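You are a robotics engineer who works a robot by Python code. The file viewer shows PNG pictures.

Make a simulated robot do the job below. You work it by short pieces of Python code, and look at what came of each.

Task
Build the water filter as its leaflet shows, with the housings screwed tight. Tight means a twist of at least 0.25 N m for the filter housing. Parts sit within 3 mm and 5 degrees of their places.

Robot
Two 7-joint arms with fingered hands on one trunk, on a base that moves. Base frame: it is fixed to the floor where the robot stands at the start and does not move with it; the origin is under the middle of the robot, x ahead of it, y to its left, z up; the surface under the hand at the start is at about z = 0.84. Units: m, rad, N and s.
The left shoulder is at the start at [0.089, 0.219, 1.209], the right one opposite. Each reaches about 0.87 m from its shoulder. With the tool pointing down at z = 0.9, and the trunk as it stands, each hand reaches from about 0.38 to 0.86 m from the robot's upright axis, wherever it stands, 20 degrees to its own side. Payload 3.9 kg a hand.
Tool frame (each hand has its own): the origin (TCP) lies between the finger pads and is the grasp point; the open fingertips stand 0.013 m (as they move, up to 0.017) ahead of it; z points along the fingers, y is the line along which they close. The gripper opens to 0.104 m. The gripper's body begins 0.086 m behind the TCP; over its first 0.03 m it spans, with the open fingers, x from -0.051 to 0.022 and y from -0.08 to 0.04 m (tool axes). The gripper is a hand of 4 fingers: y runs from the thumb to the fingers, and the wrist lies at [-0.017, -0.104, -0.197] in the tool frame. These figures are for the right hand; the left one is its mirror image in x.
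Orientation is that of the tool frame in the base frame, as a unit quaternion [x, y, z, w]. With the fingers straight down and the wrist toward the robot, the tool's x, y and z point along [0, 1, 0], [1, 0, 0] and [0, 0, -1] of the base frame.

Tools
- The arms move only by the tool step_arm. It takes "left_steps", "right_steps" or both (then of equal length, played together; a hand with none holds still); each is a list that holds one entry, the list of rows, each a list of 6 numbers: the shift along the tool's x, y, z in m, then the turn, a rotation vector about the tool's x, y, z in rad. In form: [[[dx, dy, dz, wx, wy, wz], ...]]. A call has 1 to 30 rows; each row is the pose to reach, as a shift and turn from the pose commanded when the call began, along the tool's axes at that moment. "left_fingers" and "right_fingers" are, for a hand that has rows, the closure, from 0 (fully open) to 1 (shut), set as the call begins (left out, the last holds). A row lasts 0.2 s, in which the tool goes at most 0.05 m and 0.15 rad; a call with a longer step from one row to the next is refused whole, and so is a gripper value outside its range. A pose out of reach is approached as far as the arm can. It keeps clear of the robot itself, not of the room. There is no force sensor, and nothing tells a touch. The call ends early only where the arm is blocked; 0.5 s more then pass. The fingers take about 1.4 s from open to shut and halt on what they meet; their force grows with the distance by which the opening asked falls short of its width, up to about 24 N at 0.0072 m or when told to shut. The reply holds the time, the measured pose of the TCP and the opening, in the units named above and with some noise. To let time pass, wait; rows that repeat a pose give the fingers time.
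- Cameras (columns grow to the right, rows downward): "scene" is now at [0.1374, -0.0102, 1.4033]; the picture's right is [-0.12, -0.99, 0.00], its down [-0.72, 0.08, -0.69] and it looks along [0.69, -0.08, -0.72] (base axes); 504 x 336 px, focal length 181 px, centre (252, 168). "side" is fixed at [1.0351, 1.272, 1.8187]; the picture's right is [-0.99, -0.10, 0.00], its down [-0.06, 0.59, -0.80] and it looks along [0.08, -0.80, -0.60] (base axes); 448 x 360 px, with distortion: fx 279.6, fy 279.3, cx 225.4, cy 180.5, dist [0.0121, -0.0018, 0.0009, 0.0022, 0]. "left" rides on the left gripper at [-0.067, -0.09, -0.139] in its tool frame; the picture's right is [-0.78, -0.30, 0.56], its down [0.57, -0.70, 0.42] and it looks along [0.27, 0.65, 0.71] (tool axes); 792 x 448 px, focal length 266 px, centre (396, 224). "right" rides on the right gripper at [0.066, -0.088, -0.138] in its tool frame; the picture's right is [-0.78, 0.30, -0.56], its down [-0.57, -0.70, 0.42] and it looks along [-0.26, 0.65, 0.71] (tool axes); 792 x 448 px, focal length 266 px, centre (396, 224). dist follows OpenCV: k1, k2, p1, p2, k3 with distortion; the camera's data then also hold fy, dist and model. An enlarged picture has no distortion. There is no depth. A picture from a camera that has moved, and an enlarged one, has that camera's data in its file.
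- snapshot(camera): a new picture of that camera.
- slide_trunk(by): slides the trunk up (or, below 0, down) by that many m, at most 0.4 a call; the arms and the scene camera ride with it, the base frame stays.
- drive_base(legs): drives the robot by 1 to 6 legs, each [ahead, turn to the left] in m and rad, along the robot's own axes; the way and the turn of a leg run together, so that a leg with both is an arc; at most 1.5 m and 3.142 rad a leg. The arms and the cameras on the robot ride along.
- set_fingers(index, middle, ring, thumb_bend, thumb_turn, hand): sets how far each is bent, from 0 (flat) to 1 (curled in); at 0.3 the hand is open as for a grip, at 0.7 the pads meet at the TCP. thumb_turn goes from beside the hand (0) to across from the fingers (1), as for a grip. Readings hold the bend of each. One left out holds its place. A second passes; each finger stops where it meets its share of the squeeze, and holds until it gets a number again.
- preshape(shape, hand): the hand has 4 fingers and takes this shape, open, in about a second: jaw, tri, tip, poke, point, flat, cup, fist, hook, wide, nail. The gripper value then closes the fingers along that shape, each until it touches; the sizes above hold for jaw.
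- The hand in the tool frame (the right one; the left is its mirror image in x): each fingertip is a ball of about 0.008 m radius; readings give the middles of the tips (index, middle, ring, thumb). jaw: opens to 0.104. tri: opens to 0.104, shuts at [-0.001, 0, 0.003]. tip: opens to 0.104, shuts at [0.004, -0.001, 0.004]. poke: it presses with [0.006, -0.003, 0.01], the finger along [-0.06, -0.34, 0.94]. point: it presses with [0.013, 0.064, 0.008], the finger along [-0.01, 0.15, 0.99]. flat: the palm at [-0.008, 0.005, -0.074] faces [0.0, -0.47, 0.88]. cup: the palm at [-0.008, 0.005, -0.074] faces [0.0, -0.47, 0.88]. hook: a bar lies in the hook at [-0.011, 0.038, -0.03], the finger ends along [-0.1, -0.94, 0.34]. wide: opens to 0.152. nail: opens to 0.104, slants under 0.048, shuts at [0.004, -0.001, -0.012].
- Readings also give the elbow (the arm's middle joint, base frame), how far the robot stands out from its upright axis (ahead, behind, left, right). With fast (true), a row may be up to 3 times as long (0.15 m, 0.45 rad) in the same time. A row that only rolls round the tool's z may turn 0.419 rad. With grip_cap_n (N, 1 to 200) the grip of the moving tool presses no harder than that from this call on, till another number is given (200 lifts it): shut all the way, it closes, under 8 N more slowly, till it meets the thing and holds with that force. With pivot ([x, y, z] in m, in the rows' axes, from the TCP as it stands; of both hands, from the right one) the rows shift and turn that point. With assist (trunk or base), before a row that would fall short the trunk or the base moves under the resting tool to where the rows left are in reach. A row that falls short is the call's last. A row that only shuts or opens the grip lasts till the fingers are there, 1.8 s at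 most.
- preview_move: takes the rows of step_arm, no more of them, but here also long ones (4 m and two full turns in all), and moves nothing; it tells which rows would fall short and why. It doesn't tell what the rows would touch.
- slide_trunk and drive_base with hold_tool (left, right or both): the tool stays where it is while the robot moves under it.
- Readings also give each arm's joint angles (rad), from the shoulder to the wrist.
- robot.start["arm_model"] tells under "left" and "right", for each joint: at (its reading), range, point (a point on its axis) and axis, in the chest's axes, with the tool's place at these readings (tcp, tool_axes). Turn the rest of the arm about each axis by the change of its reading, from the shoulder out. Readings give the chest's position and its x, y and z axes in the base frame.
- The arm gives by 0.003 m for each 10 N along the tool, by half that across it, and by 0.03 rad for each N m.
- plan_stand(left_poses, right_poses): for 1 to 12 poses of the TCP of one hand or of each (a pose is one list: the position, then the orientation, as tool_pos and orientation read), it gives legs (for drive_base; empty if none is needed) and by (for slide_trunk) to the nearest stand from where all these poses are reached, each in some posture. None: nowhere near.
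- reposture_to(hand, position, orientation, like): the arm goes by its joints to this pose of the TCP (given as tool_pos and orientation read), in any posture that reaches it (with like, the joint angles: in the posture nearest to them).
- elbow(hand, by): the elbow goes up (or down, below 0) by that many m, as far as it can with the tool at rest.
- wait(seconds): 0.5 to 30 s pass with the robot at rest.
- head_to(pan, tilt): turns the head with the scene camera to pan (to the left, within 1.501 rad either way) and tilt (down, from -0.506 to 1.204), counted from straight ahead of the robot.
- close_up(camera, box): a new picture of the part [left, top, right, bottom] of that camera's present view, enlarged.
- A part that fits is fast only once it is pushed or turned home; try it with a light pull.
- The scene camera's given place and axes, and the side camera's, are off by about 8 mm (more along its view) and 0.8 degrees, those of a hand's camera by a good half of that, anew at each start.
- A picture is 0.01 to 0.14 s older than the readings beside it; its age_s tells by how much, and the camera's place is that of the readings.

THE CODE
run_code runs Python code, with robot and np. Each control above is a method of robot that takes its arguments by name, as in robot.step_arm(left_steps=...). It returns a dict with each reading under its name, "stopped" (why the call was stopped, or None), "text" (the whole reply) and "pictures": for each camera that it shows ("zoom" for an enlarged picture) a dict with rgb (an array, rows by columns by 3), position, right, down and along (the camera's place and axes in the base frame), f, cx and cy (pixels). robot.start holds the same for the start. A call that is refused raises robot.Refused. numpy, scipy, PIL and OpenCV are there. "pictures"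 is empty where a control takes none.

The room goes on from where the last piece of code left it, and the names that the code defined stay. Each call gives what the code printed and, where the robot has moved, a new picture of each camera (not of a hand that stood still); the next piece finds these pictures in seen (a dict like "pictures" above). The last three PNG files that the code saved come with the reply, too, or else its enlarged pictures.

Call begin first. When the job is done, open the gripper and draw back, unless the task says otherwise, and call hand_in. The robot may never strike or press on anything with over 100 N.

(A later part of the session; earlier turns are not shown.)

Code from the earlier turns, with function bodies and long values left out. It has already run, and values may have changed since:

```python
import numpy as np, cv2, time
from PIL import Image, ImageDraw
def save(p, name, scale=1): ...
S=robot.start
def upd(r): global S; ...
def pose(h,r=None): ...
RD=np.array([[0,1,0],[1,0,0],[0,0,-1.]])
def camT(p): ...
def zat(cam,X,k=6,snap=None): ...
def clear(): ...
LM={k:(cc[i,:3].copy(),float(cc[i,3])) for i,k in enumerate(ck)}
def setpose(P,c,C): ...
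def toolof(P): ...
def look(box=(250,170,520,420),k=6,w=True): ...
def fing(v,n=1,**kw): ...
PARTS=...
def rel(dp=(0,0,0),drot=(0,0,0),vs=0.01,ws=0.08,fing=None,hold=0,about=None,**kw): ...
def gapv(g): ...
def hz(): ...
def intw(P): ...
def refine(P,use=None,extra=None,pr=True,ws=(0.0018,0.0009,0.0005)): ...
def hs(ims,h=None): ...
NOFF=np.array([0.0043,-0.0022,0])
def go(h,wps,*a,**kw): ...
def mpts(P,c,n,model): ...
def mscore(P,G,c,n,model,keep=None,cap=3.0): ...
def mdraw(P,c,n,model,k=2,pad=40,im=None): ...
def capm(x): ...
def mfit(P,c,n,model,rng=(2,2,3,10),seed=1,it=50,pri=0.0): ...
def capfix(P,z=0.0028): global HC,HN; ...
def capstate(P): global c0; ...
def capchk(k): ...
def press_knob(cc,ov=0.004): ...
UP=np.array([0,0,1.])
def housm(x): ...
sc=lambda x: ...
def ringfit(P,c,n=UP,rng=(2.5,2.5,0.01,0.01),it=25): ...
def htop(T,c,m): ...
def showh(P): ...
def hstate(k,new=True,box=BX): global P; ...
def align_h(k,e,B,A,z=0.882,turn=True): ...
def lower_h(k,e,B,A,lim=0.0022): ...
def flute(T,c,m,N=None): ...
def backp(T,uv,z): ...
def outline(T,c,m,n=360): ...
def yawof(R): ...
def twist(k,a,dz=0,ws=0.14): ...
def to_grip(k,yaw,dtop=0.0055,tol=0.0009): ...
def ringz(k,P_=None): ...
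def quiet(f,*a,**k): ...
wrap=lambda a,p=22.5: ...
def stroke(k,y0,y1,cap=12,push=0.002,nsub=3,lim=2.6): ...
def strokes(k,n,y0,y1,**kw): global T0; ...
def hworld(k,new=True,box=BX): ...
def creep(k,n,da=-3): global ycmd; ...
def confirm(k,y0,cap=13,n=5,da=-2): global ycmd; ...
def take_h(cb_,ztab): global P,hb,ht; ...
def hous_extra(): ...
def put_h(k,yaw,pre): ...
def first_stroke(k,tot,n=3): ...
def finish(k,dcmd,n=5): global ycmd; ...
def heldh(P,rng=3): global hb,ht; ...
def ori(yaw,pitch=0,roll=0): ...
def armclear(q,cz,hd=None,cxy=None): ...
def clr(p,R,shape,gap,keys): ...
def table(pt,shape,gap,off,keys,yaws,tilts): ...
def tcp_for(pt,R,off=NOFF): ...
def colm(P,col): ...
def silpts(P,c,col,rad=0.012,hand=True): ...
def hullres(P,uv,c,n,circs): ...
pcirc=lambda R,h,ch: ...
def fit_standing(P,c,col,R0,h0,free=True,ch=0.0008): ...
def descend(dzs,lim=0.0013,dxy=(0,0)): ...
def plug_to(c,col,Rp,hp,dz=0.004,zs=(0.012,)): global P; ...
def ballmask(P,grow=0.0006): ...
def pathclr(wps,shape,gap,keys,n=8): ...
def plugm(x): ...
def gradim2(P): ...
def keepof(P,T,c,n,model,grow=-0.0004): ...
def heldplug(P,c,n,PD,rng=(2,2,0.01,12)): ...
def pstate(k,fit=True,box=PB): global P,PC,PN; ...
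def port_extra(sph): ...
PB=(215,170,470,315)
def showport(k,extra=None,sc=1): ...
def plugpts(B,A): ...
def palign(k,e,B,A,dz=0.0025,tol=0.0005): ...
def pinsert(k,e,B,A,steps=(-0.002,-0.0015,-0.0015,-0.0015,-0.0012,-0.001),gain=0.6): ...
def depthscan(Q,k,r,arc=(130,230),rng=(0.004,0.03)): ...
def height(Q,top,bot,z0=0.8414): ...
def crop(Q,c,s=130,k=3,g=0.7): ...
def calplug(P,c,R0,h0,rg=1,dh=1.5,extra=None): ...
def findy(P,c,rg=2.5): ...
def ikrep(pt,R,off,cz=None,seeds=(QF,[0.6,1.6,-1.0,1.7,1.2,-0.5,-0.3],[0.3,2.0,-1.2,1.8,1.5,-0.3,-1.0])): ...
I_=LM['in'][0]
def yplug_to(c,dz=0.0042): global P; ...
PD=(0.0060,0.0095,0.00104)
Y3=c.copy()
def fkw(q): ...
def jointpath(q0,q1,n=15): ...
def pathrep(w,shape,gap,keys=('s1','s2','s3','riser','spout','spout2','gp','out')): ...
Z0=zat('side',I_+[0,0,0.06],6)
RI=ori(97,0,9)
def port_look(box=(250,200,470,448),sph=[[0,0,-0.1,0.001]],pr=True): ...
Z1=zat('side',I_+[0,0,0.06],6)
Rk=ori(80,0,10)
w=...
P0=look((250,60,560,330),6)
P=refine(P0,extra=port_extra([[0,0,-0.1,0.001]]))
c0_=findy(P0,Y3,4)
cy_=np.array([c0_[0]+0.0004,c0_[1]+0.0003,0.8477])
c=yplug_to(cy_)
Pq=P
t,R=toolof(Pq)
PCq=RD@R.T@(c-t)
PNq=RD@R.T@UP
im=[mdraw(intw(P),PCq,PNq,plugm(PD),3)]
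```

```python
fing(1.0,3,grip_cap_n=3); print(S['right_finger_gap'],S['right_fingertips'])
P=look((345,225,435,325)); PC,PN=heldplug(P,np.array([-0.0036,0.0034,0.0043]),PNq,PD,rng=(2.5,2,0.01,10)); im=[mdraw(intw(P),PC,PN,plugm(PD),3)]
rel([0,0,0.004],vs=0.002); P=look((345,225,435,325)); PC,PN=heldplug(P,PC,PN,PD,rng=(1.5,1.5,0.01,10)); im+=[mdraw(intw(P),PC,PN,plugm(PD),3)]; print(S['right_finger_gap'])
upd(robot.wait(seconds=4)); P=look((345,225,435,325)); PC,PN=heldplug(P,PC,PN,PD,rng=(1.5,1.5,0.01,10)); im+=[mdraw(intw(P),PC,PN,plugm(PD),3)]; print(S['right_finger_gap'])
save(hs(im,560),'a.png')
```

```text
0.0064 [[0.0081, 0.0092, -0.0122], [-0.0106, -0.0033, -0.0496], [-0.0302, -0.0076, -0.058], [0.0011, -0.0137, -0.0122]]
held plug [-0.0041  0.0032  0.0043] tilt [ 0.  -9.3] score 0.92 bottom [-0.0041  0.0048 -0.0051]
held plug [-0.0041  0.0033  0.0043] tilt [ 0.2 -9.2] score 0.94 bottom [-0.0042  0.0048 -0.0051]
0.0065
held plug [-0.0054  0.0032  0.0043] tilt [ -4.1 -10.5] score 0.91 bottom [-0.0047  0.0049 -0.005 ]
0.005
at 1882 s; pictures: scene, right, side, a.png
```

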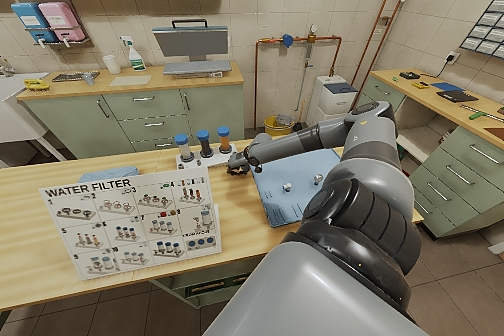

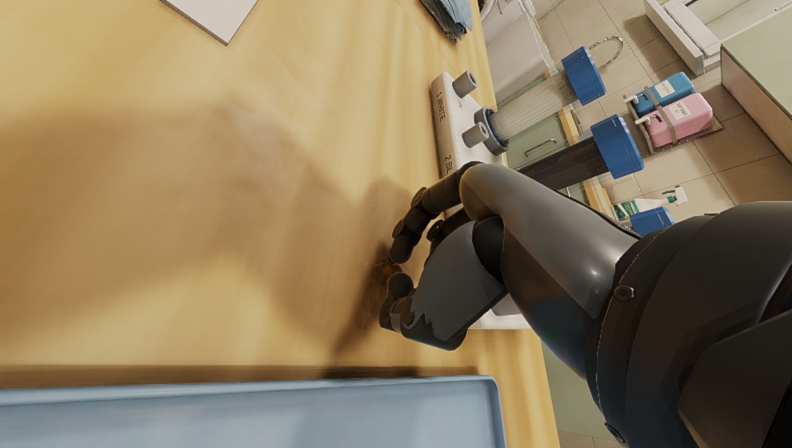

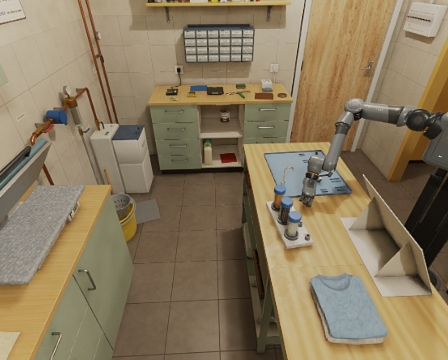

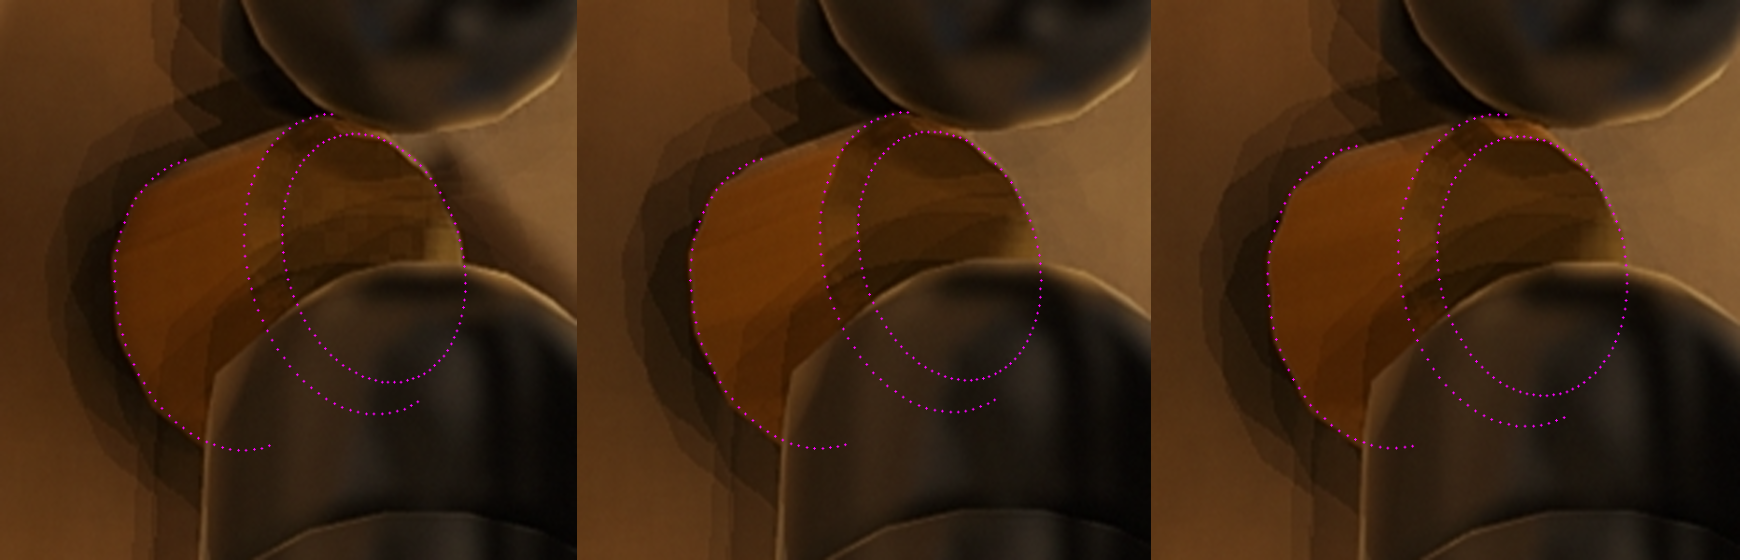

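```python
im=[]
for i in range(3):
    upd(robot.wait(seconds=3)); P=look((345,225,435,325)); PC,PN=heldplug(P,PC,PN,PD,rng=(1.2,1.2,0.01,7)); im+=[mdraw(intw(P),PC,PN,plugm(PD),3)]; print(S['right_finger_gap'],S['right_fingertips'][0],S['right_fingertips'][3])
save(hs(im,560),'a.png')
```

```text
held plug [-0.0054  0.003   0.0043] tilt [ -3.6 -10.9] score 0.91 bottom [-0.0048  0.0048 -0.005 ]
0.0046 [0.0082, 0.0083, -0.0121] [0.0, -0.0137, -0.0118]
held plug [-0.0049  0.0032  0.0043] tilt [-1.3 -9.4] score 0.90 bottom [-0.0047  0.0047 -0.0051]
0.0049 [0.0079, 0.0083, -0.0116] [0.0008, -0.0147, -0.0134]
held plug [-0.0049  0.0032  0.0043] tilt [-0.8 -9.4] score 0.91 bottom [-0.0048  0.0047 -0.0051]
0.0049 [0.0079, 0.0083, -0.0116] [0.0008, -0.0147, -0.0134]
at 1893 s; pictures: scene, side, a.png
```

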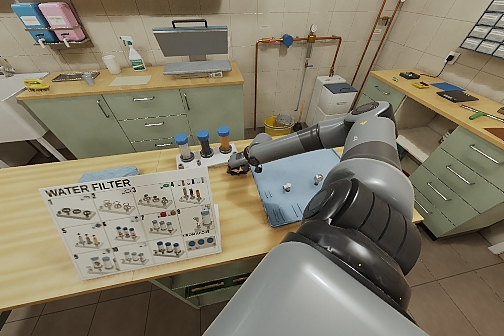

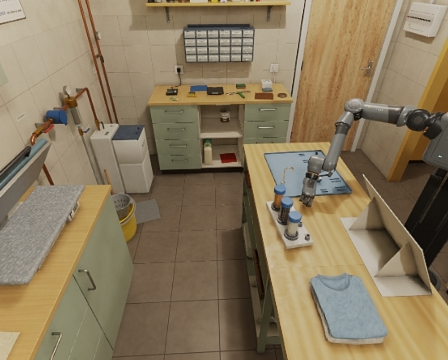

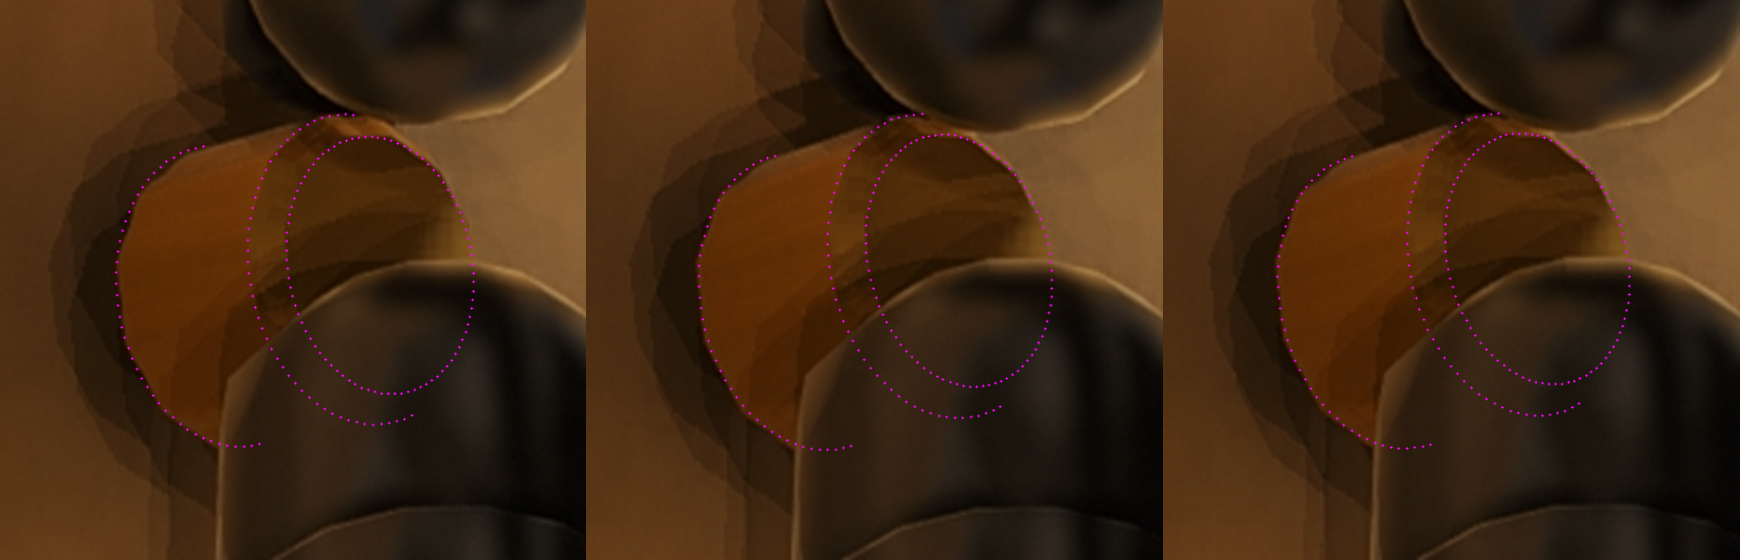

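```python
import inspect
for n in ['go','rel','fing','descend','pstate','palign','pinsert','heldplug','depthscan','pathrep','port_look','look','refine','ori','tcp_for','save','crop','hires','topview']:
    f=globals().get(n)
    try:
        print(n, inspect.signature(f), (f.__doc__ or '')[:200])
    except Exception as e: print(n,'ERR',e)
print(PB, PC, PN, PD)
print(pose())
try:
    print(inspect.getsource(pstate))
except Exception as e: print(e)
im=np.zeros((10,10,3),np.uint8)
from PIL import Image
Image.fromarray(im).save('x.png')
```

```text
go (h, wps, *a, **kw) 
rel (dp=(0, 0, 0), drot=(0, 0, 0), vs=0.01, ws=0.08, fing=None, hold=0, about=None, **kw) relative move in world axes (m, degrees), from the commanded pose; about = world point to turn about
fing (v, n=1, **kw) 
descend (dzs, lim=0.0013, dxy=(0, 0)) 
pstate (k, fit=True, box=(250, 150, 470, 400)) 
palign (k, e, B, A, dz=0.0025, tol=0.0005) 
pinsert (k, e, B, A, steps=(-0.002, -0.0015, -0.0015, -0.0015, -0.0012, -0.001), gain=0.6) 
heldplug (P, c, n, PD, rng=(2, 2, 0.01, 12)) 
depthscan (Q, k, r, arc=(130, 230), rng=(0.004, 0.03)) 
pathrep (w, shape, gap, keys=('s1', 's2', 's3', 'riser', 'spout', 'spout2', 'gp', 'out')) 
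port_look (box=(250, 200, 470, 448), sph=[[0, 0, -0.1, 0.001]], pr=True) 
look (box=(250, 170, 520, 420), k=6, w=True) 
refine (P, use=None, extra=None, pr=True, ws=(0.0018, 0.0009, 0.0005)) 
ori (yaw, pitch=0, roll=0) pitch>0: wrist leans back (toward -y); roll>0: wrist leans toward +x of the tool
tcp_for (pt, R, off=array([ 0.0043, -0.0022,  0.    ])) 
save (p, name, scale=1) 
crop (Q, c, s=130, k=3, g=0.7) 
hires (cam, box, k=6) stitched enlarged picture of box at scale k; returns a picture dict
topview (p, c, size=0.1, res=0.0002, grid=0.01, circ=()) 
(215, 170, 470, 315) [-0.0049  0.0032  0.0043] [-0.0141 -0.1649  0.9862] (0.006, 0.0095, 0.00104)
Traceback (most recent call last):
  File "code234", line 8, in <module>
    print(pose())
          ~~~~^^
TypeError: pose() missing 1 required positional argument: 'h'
at 1893 s; pictures: none, as the robot has not moved
```

```python
import inspect, dis, types
print(pose('right'))
fs=[(n,f) for n,f in globals().items() if isinstance(f,types.FunctionType) and f.__code__.co_filename.startswith('code')]
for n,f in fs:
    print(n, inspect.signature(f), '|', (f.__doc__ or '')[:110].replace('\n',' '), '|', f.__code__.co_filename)
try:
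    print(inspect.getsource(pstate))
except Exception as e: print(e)
from PIL import Image
Image.fromarray(np.zeros((10,10,3),np.uint8)).save('x.png')
```

```text
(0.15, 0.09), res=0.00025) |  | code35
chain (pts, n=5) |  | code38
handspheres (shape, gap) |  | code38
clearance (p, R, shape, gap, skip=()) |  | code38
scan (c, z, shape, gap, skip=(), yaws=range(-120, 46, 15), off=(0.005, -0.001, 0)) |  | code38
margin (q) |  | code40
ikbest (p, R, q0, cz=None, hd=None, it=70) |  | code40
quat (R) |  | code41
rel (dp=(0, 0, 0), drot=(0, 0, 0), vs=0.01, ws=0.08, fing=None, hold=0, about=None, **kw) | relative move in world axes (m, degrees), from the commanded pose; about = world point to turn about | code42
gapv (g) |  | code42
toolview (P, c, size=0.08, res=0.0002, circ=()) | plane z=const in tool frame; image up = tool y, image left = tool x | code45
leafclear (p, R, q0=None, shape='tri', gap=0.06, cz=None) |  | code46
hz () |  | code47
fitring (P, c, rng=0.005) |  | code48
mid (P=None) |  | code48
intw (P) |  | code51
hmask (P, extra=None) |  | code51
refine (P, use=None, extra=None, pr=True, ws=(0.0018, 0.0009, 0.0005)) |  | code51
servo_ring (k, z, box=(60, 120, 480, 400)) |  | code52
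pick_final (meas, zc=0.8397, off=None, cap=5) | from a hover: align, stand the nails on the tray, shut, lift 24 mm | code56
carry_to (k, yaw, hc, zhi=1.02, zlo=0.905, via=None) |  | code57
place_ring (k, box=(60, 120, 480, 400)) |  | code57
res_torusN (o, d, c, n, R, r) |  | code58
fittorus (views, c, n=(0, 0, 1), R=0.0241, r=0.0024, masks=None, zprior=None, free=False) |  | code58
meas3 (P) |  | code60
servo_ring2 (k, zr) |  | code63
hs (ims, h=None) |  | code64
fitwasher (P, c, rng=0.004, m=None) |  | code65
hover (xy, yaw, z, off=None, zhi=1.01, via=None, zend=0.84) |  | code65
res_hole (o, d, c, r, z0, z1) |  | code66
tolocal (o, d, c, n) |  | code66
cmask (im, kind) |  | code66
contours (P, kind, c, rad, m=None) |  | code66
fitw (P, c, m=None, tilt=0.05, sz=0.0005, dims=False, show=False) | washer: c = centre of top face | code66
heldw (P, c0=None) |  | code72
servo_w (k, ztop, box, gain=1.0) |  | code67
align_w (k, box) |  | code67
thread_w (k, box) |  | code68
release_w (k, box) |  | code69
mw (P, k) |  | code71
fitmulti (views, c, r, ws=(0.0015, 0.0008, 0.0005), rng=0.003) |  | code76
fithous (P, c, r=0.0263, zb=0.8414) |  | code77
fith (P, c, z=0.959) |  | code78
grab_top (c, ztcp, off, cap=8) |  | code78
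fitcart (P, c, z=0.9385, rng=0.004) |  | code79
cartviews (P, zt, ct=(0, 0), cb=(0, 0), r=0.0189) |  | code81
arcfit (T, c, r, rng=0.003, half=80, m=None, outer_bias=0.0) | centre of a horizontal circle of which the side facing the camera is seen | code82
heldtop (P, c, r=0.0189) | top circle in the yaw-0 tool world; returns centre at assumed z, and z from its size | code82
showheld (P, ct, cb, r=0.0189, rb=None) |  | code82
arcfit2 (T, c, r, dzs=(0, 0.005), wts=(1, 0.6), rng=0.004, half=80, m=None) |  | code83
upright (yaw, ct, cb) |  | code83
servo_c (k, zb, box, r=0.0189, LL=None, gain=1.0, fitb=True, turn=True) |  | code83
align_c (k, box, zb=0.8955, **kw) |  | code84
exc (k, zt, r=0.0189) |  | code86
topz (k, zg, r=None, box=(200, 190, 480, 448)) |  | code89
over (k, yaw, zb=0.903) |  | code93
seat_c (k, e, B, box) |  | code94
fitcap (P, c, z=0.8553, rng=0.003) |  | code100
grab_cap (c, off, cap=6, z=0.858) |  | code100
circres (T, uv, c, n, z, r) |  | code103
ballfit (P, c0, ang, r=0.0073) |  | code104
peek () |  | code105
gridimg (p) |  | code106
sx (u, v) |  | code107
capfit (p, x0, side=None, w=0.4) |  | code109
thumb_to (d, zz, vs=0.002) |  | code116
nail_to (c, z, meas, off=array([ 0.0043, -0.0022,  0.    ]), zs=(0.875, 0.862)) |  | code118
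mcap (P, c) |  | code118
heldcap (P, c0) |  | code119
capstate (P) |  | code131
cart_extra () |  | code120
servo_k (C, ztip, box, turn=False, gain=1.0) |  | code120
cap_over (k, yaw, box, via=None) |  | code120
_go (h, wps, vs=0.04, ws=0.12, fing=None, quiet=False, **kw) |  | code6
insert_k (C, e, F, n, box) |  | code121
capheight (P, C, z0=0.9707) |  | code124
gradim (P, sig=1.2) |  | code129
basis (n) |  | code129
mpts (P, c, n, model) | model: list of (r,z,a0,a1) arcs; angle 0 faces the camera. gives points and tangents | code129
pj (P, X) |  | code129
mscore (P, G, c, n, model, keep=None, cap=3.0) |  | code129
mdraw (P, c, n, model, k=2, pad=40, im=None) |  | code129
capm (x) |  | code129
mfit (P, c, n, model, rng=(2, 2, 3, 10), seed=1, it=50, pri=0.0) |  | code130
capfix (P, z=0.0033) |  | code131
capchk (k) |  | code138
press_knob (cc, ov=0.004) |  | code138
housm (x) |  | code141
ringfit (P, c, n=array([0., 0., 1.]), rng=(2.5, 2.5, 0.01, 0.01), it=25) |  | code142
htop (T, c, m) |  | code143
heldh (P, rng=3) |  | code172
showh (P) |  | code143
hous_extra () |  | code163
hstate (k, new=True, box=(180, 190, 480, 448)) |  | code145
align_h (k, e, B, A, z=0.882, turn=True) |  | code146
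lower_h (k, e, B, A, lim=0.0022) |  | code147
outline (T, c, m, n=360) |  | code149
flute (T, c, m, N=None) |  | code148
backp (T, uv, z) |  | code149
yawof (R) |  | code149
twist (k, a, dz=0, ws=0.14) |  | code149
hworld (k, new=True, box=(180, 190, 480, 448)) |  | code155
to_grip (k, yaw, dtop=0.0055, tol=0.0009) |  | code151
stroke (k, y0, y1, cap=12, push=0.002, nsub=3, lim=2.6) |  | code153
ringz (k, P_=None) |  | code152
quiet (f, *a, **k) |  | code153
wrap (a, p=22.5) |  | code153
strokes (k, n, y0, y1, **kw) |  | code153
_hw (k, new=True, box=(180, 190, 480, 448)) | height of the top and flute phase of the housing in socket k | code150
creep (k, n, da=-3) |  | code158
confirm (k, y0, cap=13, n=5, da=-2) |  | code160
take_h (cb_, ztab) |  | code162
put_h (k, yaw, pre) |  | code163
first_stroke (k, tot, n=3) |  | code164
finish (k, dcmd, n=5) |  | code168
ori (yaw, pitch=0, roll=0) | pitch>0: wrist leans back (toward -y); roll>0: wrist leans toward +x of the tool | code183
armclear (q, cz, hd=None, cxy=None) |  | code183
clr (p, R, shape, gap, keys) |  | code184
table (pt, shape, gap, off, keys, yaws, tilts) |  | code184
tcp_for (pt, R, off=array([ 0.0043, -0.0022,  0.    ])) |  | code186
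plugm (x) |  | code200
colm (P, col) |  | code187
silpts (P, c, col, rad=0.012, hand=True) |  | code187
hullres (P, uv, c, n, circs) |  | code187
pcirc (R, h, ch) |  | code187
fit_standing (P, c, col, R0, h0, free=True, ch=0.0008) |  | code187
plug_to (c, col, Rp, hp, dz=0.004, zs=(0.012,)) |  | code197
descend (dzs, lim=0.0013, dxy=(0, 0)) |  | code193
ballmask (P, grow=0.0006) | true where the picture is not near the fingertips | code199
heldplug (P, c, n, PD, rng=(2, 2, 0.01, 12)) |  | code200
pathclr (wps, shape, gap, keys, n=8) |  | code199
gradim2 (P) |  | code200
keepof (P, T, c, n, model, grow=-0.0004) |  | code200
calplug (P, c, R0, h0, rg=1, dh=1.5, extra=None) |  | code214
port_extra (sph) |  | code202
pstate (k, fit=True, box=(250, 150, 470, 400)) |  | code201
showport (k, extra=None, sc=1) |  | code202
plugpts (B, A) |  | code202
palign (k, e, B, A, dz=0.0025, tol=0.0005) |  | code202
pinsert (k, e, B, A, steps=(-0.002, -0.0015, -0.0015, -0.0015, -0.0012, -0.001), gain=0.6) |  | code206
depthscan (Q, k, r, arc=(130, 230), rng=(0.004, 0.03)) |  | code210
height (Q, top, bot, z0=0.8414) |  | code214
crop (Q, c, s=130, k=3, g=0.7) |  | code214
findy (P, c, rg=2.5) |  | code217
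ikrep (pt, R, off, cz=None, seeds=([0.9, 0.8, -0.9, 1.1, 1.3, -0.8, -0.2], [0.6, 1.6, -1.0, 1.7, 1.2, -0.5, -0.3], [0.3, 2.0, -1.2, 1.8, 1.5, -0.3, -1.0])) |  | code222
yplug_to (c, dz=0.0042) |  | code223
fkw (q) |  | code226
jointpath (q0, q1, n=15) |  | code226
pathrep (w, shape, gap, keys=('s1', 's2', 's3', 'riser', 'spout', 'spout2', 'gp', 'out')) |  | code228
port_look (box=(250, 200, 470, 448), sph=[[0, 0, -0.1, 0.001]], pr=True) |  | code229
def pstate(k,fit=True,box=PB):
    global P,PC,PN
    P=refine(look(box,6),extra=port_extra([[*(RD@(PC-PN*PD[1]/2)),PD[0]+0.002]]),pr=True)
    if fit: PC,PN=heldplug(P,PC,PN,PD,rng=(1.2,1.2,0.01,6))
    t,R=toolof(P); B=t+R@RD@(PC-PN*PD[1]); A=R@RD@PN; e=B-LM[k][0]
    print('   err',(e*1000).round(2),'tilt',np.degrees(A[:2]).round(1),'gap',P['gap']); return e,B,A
at 1893 s; pictures: x.png
```

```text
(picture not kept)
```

```python
print(pose('right'))
Image.fromarray(np.zeros((10,10,3),np.uint8)).save('x.png')
```

```text
(array([0.7392, 0.1204, 0.8485]), array([[-0.9704,  0.174 ,  0.1673],
       [ 0.1713,  0.9847, -0.0307],
       [-0.17  , -0.0011, -0.9854]]))
at 1893 s; pictures: x.png
```

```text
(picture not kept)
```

```python
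print(PARTS.keys()); print(LM)
Image.fromarray(np.zeros((10,10,3),np.uint8)).save('x.png')
```

```text
dict_keys(['elbow', 'faucet', 'spout', 'gauge', 'c1', 'c2', 'c3', 'red', 'in', 'gp', 'out', 'spout2', 'rim0', 'rimR0', 'rim1', 'rimR1', 'rim2', 'rimR2', 'rim3', 'rimR3', 'rim4', 'rimR4', 'rim5', 'rimR5', 'rim6', 'rimR6', 'rim7', 'rimR7', 'rim8', 'rimR8', 'rim9', 'rimR9', 'rim10', 'rimR10', 'rim11', 'rimR11', 'rim12', 'rimR12', 'rim13', 'rimR13', 'rim14', 'rimR14', 'rim15', 'rimR15', 'rim16', 'rimR16', 'rim17', 'rimR17', 'rim18', 'rimR18', 'rim19', 'rimR19', 'rim20', 'rimR20', 'rim21', 'rimR21', 'rim22', 'rimR22', 'rim23', 'rimR23', 'rim24', 'rimR24', 'rim25', 'rimR25', 'rim26', 'rimR26', 'rim27', 'rimR27', 'rim28', 'rimR28', 'rim29', 'rimR29', 'rim30', 'rim31', 'rim32', 'rim33', 'rim34', 'rim35', 'rim36', 'rim37', 'rim38', 'rim39', 'rim40', 'rim41', 'rim42', 'rim43', 'rim44', 'rim45', 'rim46', 'rim47', 'rim48', 'rim49', 'rim50', 'rim51', 'rim52', 'rim53', 'rim54', 'rim55', 'rim56', 'rim57', 'rim58', 'rim59', 's1', 's2', 's3', 'plate1', 'plate2', 'plate3', 'riser'])
{'s1': (array([0.8323, 0.3661, 0.878 ]), 0.03267754087890663), 's2': (array([0.8593, 0.2753, 0.878 ]), 0.03270318027970086), 's3': (array([0.8864, 0.1845, 0.8781]), 0.03274419402833853), 'out': (array([0.8366, 0.1353, 0.8862]), 0.013156531535938279), 'gp': (array([0.7865, 0.303 , 0.8863]), 0.009697212898251472), 'in': (array([0.7636, 0.38  , 0.8862]), 0.011677741307393182), 'g1': (array([0.7544, 0.0111, 0.8444]), 0.016884906956686763), 'g2': (array([ 0.821 , -0.0902,  0.8444]), 0.016881341503051685), 'g3': (array([ 0.6264, -0.2475,  0.8444]), 0.016882381197116374)}
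at 1893 s; pictures: x.png
```

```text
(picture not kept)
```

```python
RI=ori(97,0,10); off=RD@PC*[1,1,0]
print(RD, off, I_)
w=[(np.array([0.738,0.13,0.875]),ori(80,0,10)),(np.array([0.738,0.144,0.915]),ori(84,0,10)),(np.array([0.735,0.28,0.935]),ori(90,0,11)),(tcp_for(I_+[-0.02,-0.005,0.025],RI,off),RI),(tcp_for(I_+[0,0,0.014],RI,off),RI)]
print(pathrep(w,'nail',0.005))
Image.fromarray(np.zeros((10,10,3),np.uint8)).save('x.png')
```

```text
[[ 0.  1.  0.]
 [ 1.  0.  0.]
 [ 0.  0. -1.]] [ 0.0032 -0.0049 -0.    ] [0.7636 0.38   0.8862]
path ['41out', '51out', '45s1', '24s1', '7s1']
[0.738 0.13  0.875] [ 0.41  1.59 -0.98  1.83  1.4  -0.32 -0.22] m 0.68 leaf 0.239 hand 0.163
[0.738 0.144 0.915] [ 0.47  1.64 -0.93  1.87  1.6  -0.42 -0.4 ] m 0.65 leaf 0.234 hand 0.151
[0.735 0.28  0.935] [ 0.72  1.3  -0.96  1.69  1.39 -0.66 -0.3 ] m 0.82 leaf 0.172 hand 0.082
[0.746 0.38  0.912] [ 0.92  0.92 -1.    1.24  1.5  -0.76 -0.6 ] m 1.21 leaf 0.136 hand 0.123
[0.766 0.385 0.901] [ 0.96  0.84 -0.98  1.07  1.56 -0.78 -0.73] m 1.03 leaf 0.131 hand 0.146
True
at 1893 s; pictures: scene, side, x.png
```

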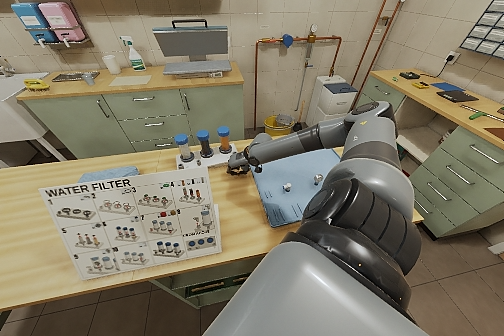

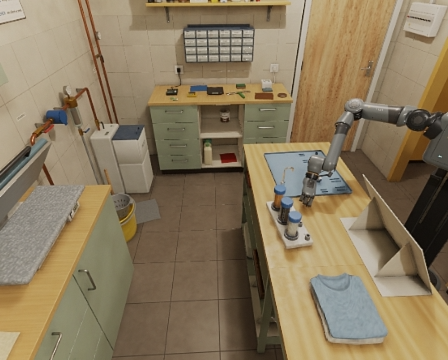

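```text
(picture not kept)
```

```python
go('right',w[:1],vs=0.008,ws=0.05); print(S['right_finger_gap'])
go('right',w[1:3],vs=0.02,ws=0.06); print(clear(),S['right_finger_gap'])
go('right',w[3:4],vs=0.015,ws=0.05); print(clear(),S['right_finger_gap'])
PB=(250,200,470,448)
e,B,A=pstate('in',box=PB)
save(P,'a.png')
```

```text
right at [0.7373 0.1301 0.875 ] err mm [-0.7  0.1  0. ] deg [ 0.16 -0.27 -0.01] gap 0.0049 t 1894.2
0.0049
right at [0.7344 0.2811 0.9357] err mm [-0.6  1.1  0.7] deg [-0.14  0.22  0.22] gap 0.0049 t 1896.8
elbow [ 0.547 -0.122  1.22 ] leaf 0.172 q [0.742, 1.304, -0.976, 1.691, 1.407, -0.654, -0.309] 0.0049
right at [0.7462 0.3806 0.9118] err mm [0.1 0.3 0.1] deg [ 0.07 -0.11  0.14] gap 0.0049 t 1898.8
elbow [ 0.55  -0.014  1.182] leaf 0.136 q [0.927, 0.927, -0.997, 1.246, 1.506, -0.766, -0.602] 0.0049
refine [-2.2  0.   0.4] [0.09 0.1  0.08] [('s1', 41), ('in', 9), ('gp', 48)] inl 0.97
held plug [-0.0048  0.0031  0.0043] tilt [-1.1 -8.3] score 0.97 bottom [-0.0047  0.0044 -0.0051]
   err [-22.66  -4.21  19.63] tilt [-1.6 -1.5] gap 0.0049
at 1899 s; pictures: scene, right, side, a.png
```

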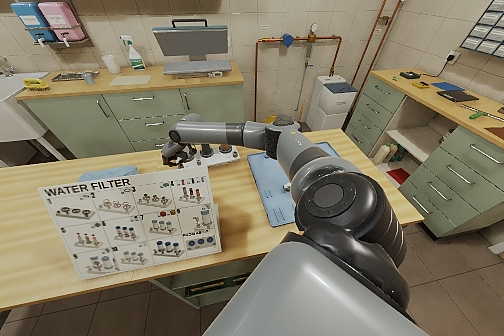

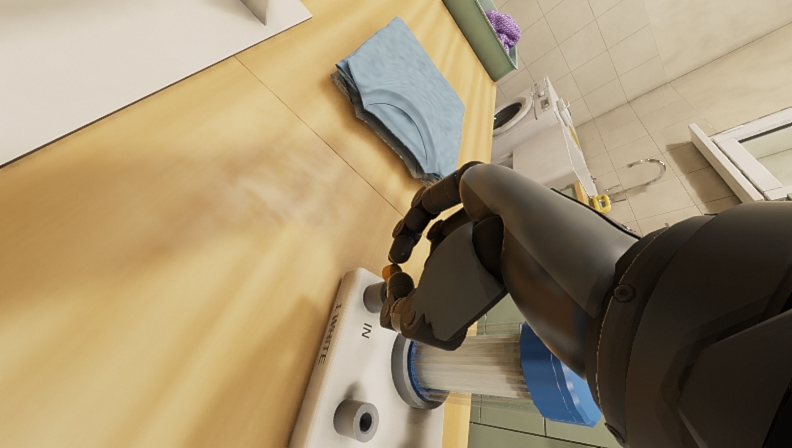

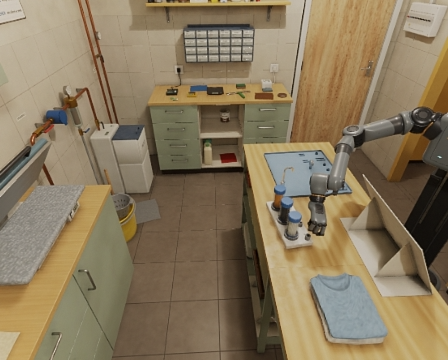

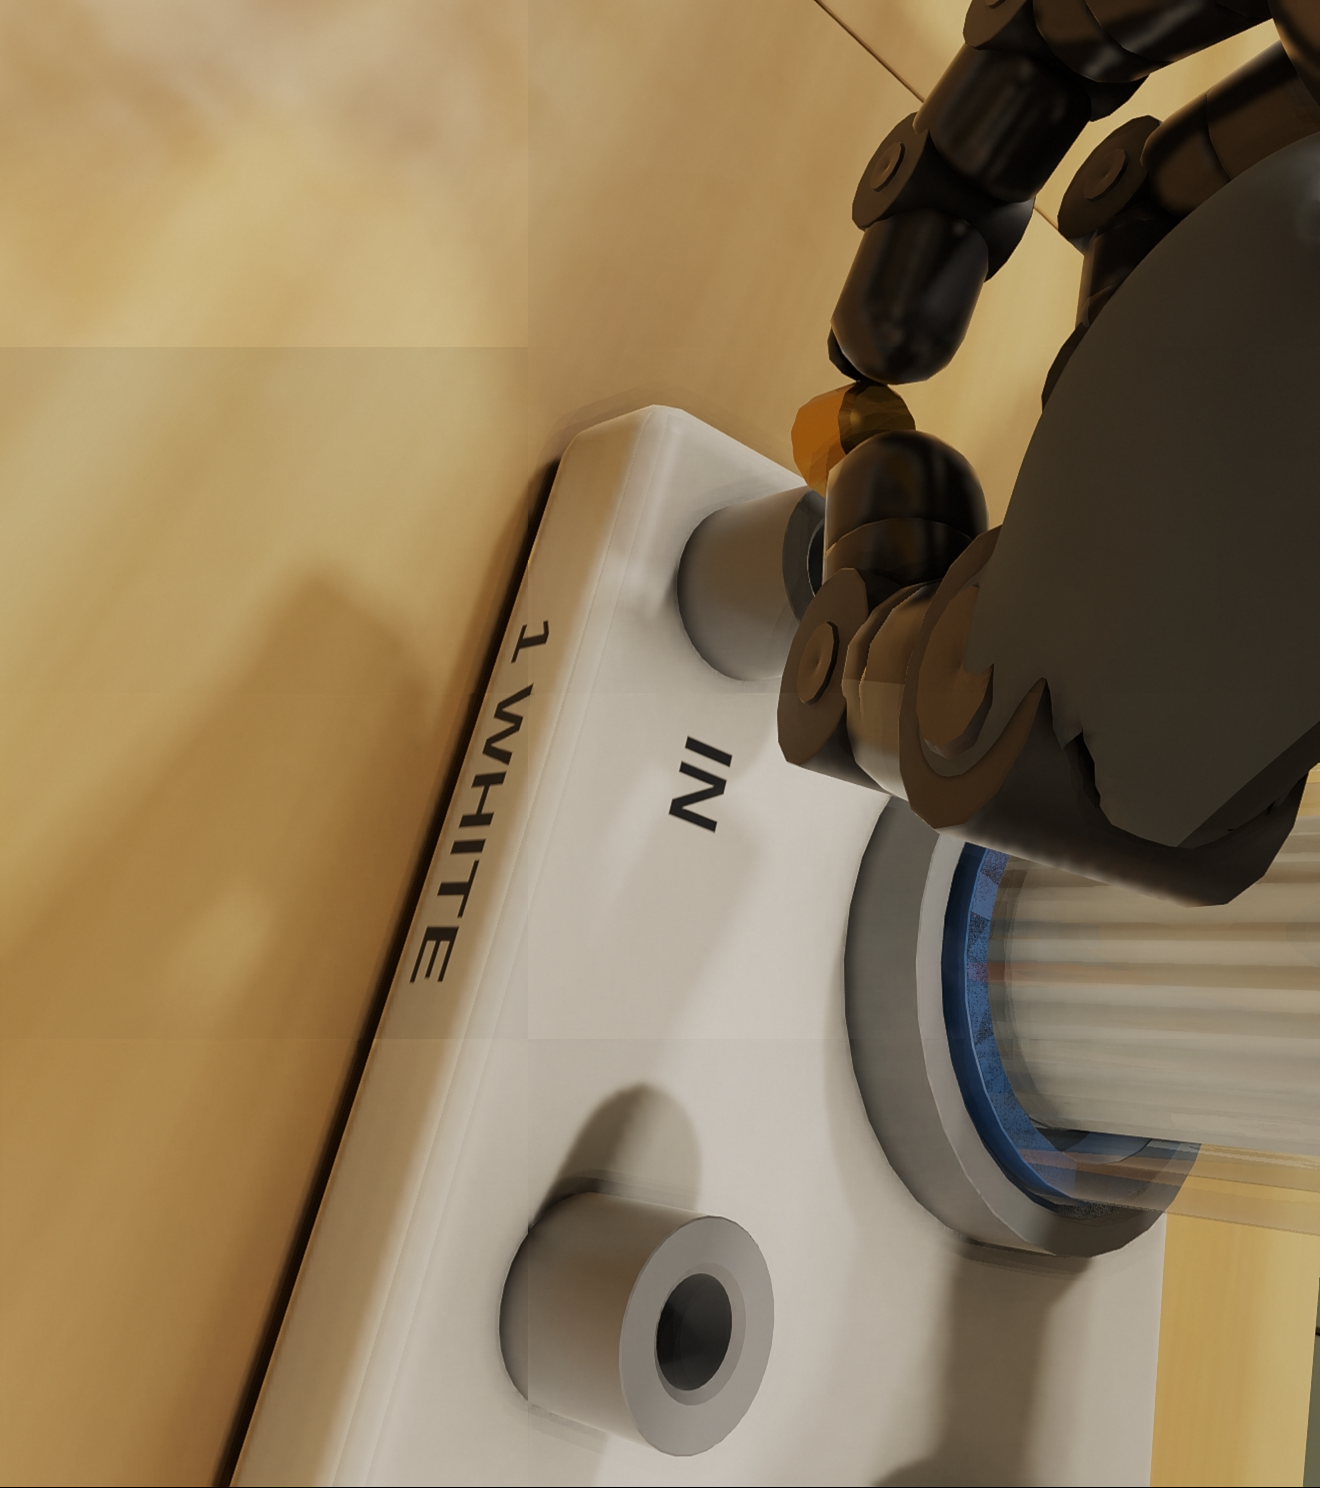

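```python
rel([-e[0],-e[1],0.007-e[2]],vs=0.006); e,B,A=pstate('in',box=PB); print(hz())
save(hs([showport('in',plugpts(B,A)),showport('in')],900),'a.png')
```

```text
refine [ 0.4  0.4 -0.2] [ 0.02  0.03 -0.02] [('s1', 11), ('in', 13), ('gp', 18)] inl 0.64
held plug [-0.0049  0.0031  0.0043] tilt [-0.6 -8.4] score 0.98 bottom [-0.0048  0.0044 -0.0051]
   err [3.03 0.44 6.66] tilt [-1.5 -0.9] gap 0.0049
(array([0.7692, 0.385 , 0.8989]), array([[-0.9771, -0.1228,  0.1738],
       [-0.1207,  0.9924,  0.0226],
       [-0.1753,  0.0011, -0.9845]]))
at 1902 s; pictures: scene, right, side, a.png
```

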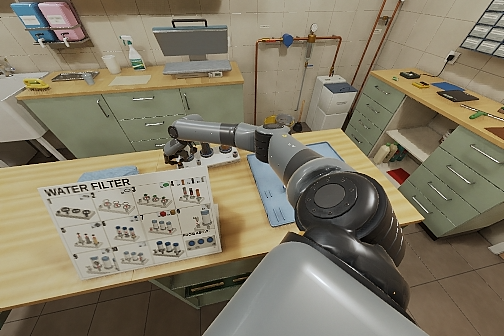

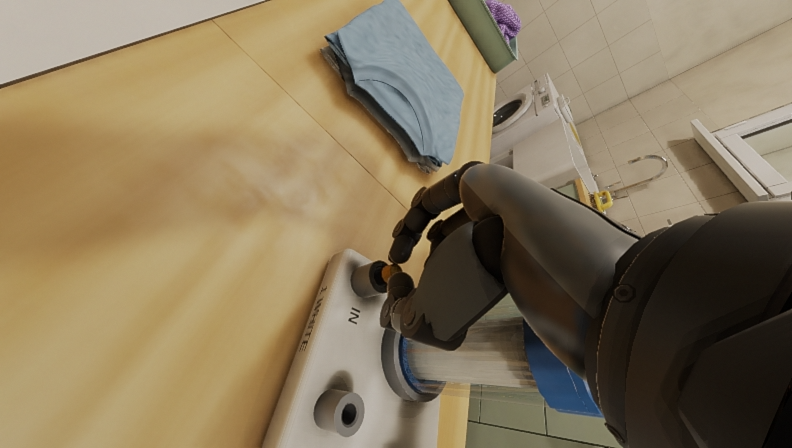

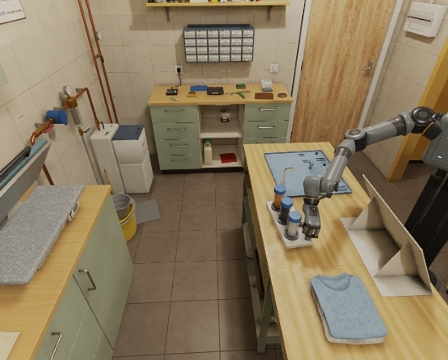

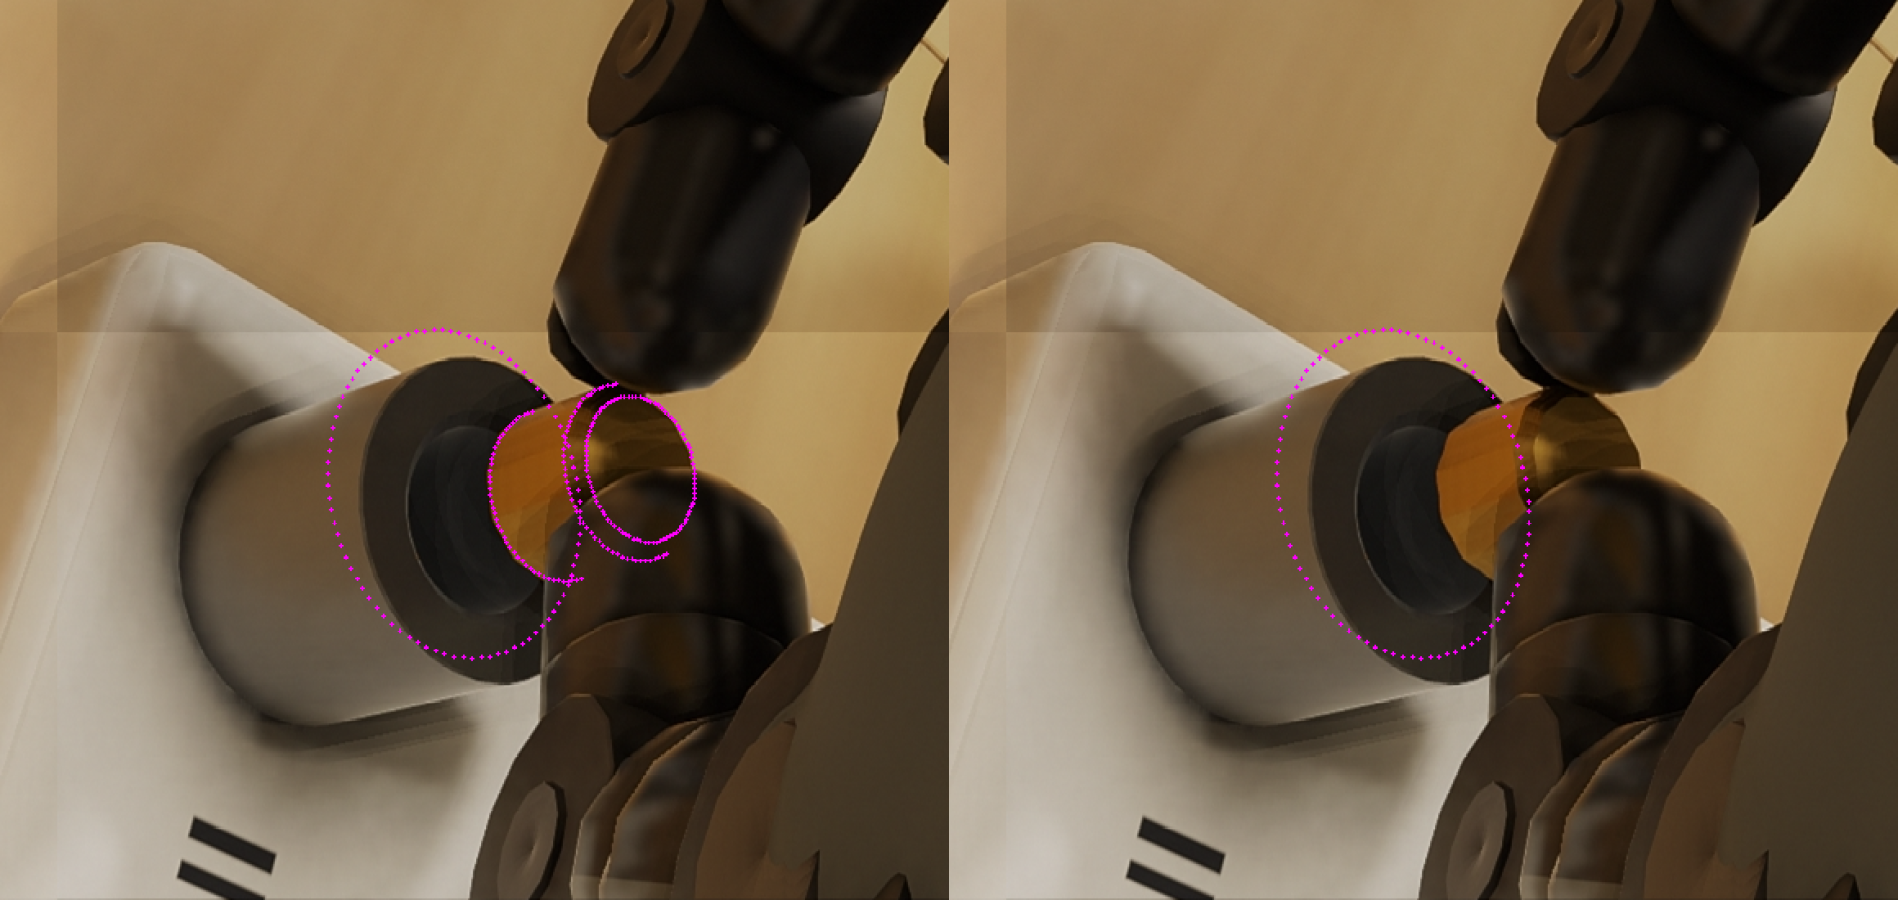

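```python
BIAS=np.array([-0.0023,0,0.0005])
def lookb(box,k=6):
    Q=look(box,k); c,C=camT(Q); return setpose(Q,c+BIAS,C)
def pstate(k,fit=True,box=None):
    global P,PC,PN
    P=refine(lookb(box or PB),extra=port_extra([[*(RD@(PC-PN*PD[1]/2)),PD[0]+0.002]]),pr=True)
    if fit: PC,PN=heldplug(P,PC,PN,PD,rng=(1.2,1.2,0.01,6))
    t,R=toolof(P); B=t+R@RD@(PC-PN*PD[1]); A=R@RD@PN; e=B-LM[k][0]
    print('   err',(e*1000).round(2),'tilt',np.degrees(A[:2]).round(1),'gap',P['gap']); return e,B,A
e,B,A=pstate('in',box=PB)
save(hs([showport('in',plugpts(B,A)),showport('in')],900),'a.png')
```

```text
refine [-0.5 -0.3 -0.3] [-0.    0.02  0.13] [('s1', 39), ('in', 27), ('gp', 48)] inl 0.96
held plug [-0.0049  0.0031  0.0043] tilt [-0.2 -9.5] score 0.97 bottom [-0.0049  0.0047 -0.0051]
   err [-0.52 -0.4   6.99] tilt [-0.5 -0.3] gap 0.0049
at 1902 s; pictures: scene, side, a.png
```

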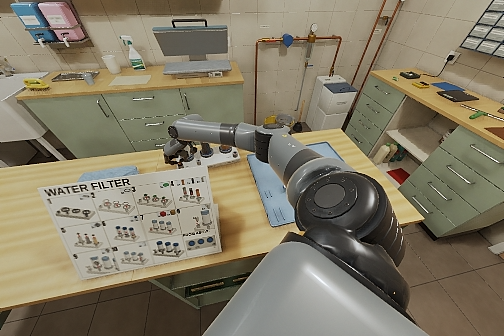

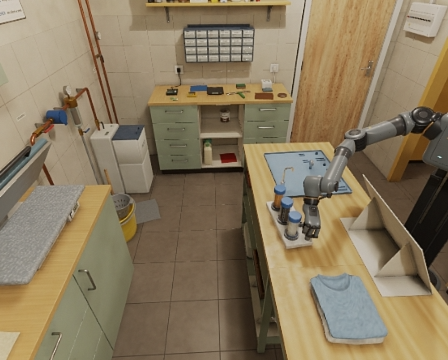

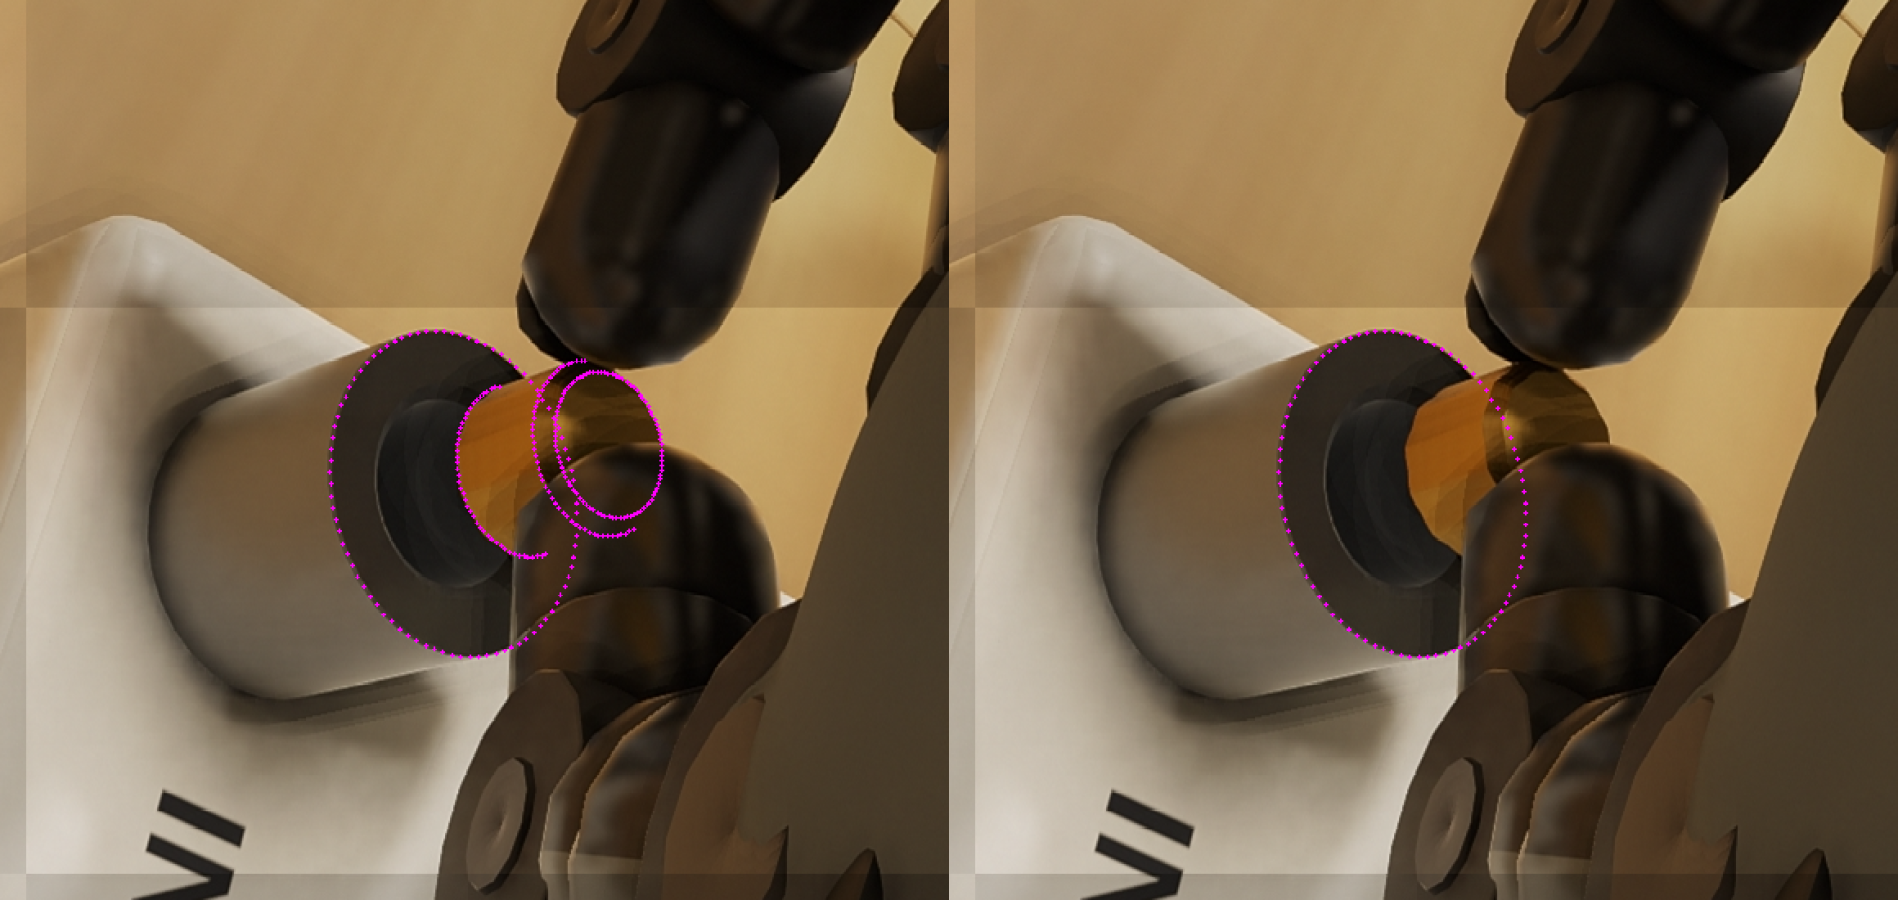

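```python
e,B,A=palign('in',e,B,A,dz=0.003,tol=0.0006)
e,B,A=palign('in',e,B,A,dz=0.0013,tol=0.00045)
X=np.vstack([plugpts(B,A),mpts(P,I_,UP,[(0.0066,0,-180,176)])[0]])
save(hs([showport('in',X),showport('in')],900),'a.png')
```

```text
refine [-0.9  0.1 -0.3] [0.04 0.08 0.1 ] [('s1', 39), ('in', 26), ('gp', 48)] inl 0.96
held plug [-0.0049  0.003   0.0043] tilt [-0.8 -8.5] score 0.97 bottom [-0.0047  0.0044 -0.0051]
   err [ 0.77 -0.2   2.63] tilt [-1.4 -1. ] gap 0.0049
refine [-0.8  0.   0.2] [0.04 0.06 0.1 ] [('s1', 39), ('in', 25), ('gp', 48)] inl 0.98
held plug [-0.0048  0.0031  0.0043] tilt [-0.1 -8.7] score 0.98 bottom [-0.0048  0.0045 -0.0051]
   err [-0.26 -0.17  3.26] tilt [-1.3 -0.4] gap 0.0049
refine [-0.4  0.2 -0.4] [0.03 0.05 0.11] [('s1', 39), ('in', 25), ('gp', 48)] inl 0.96
held plug [-0.0048  0.003   0.0043] tilt [-0.5 -8.1] score 0.97 bottom [-0.0047  0.0044 -0.0051]
   err [-0.02 -0.4   1.19] tilt [-1.8 -0.8] gap 0.0049
at 1905 s; pictures: scene, right, side, a.png
```

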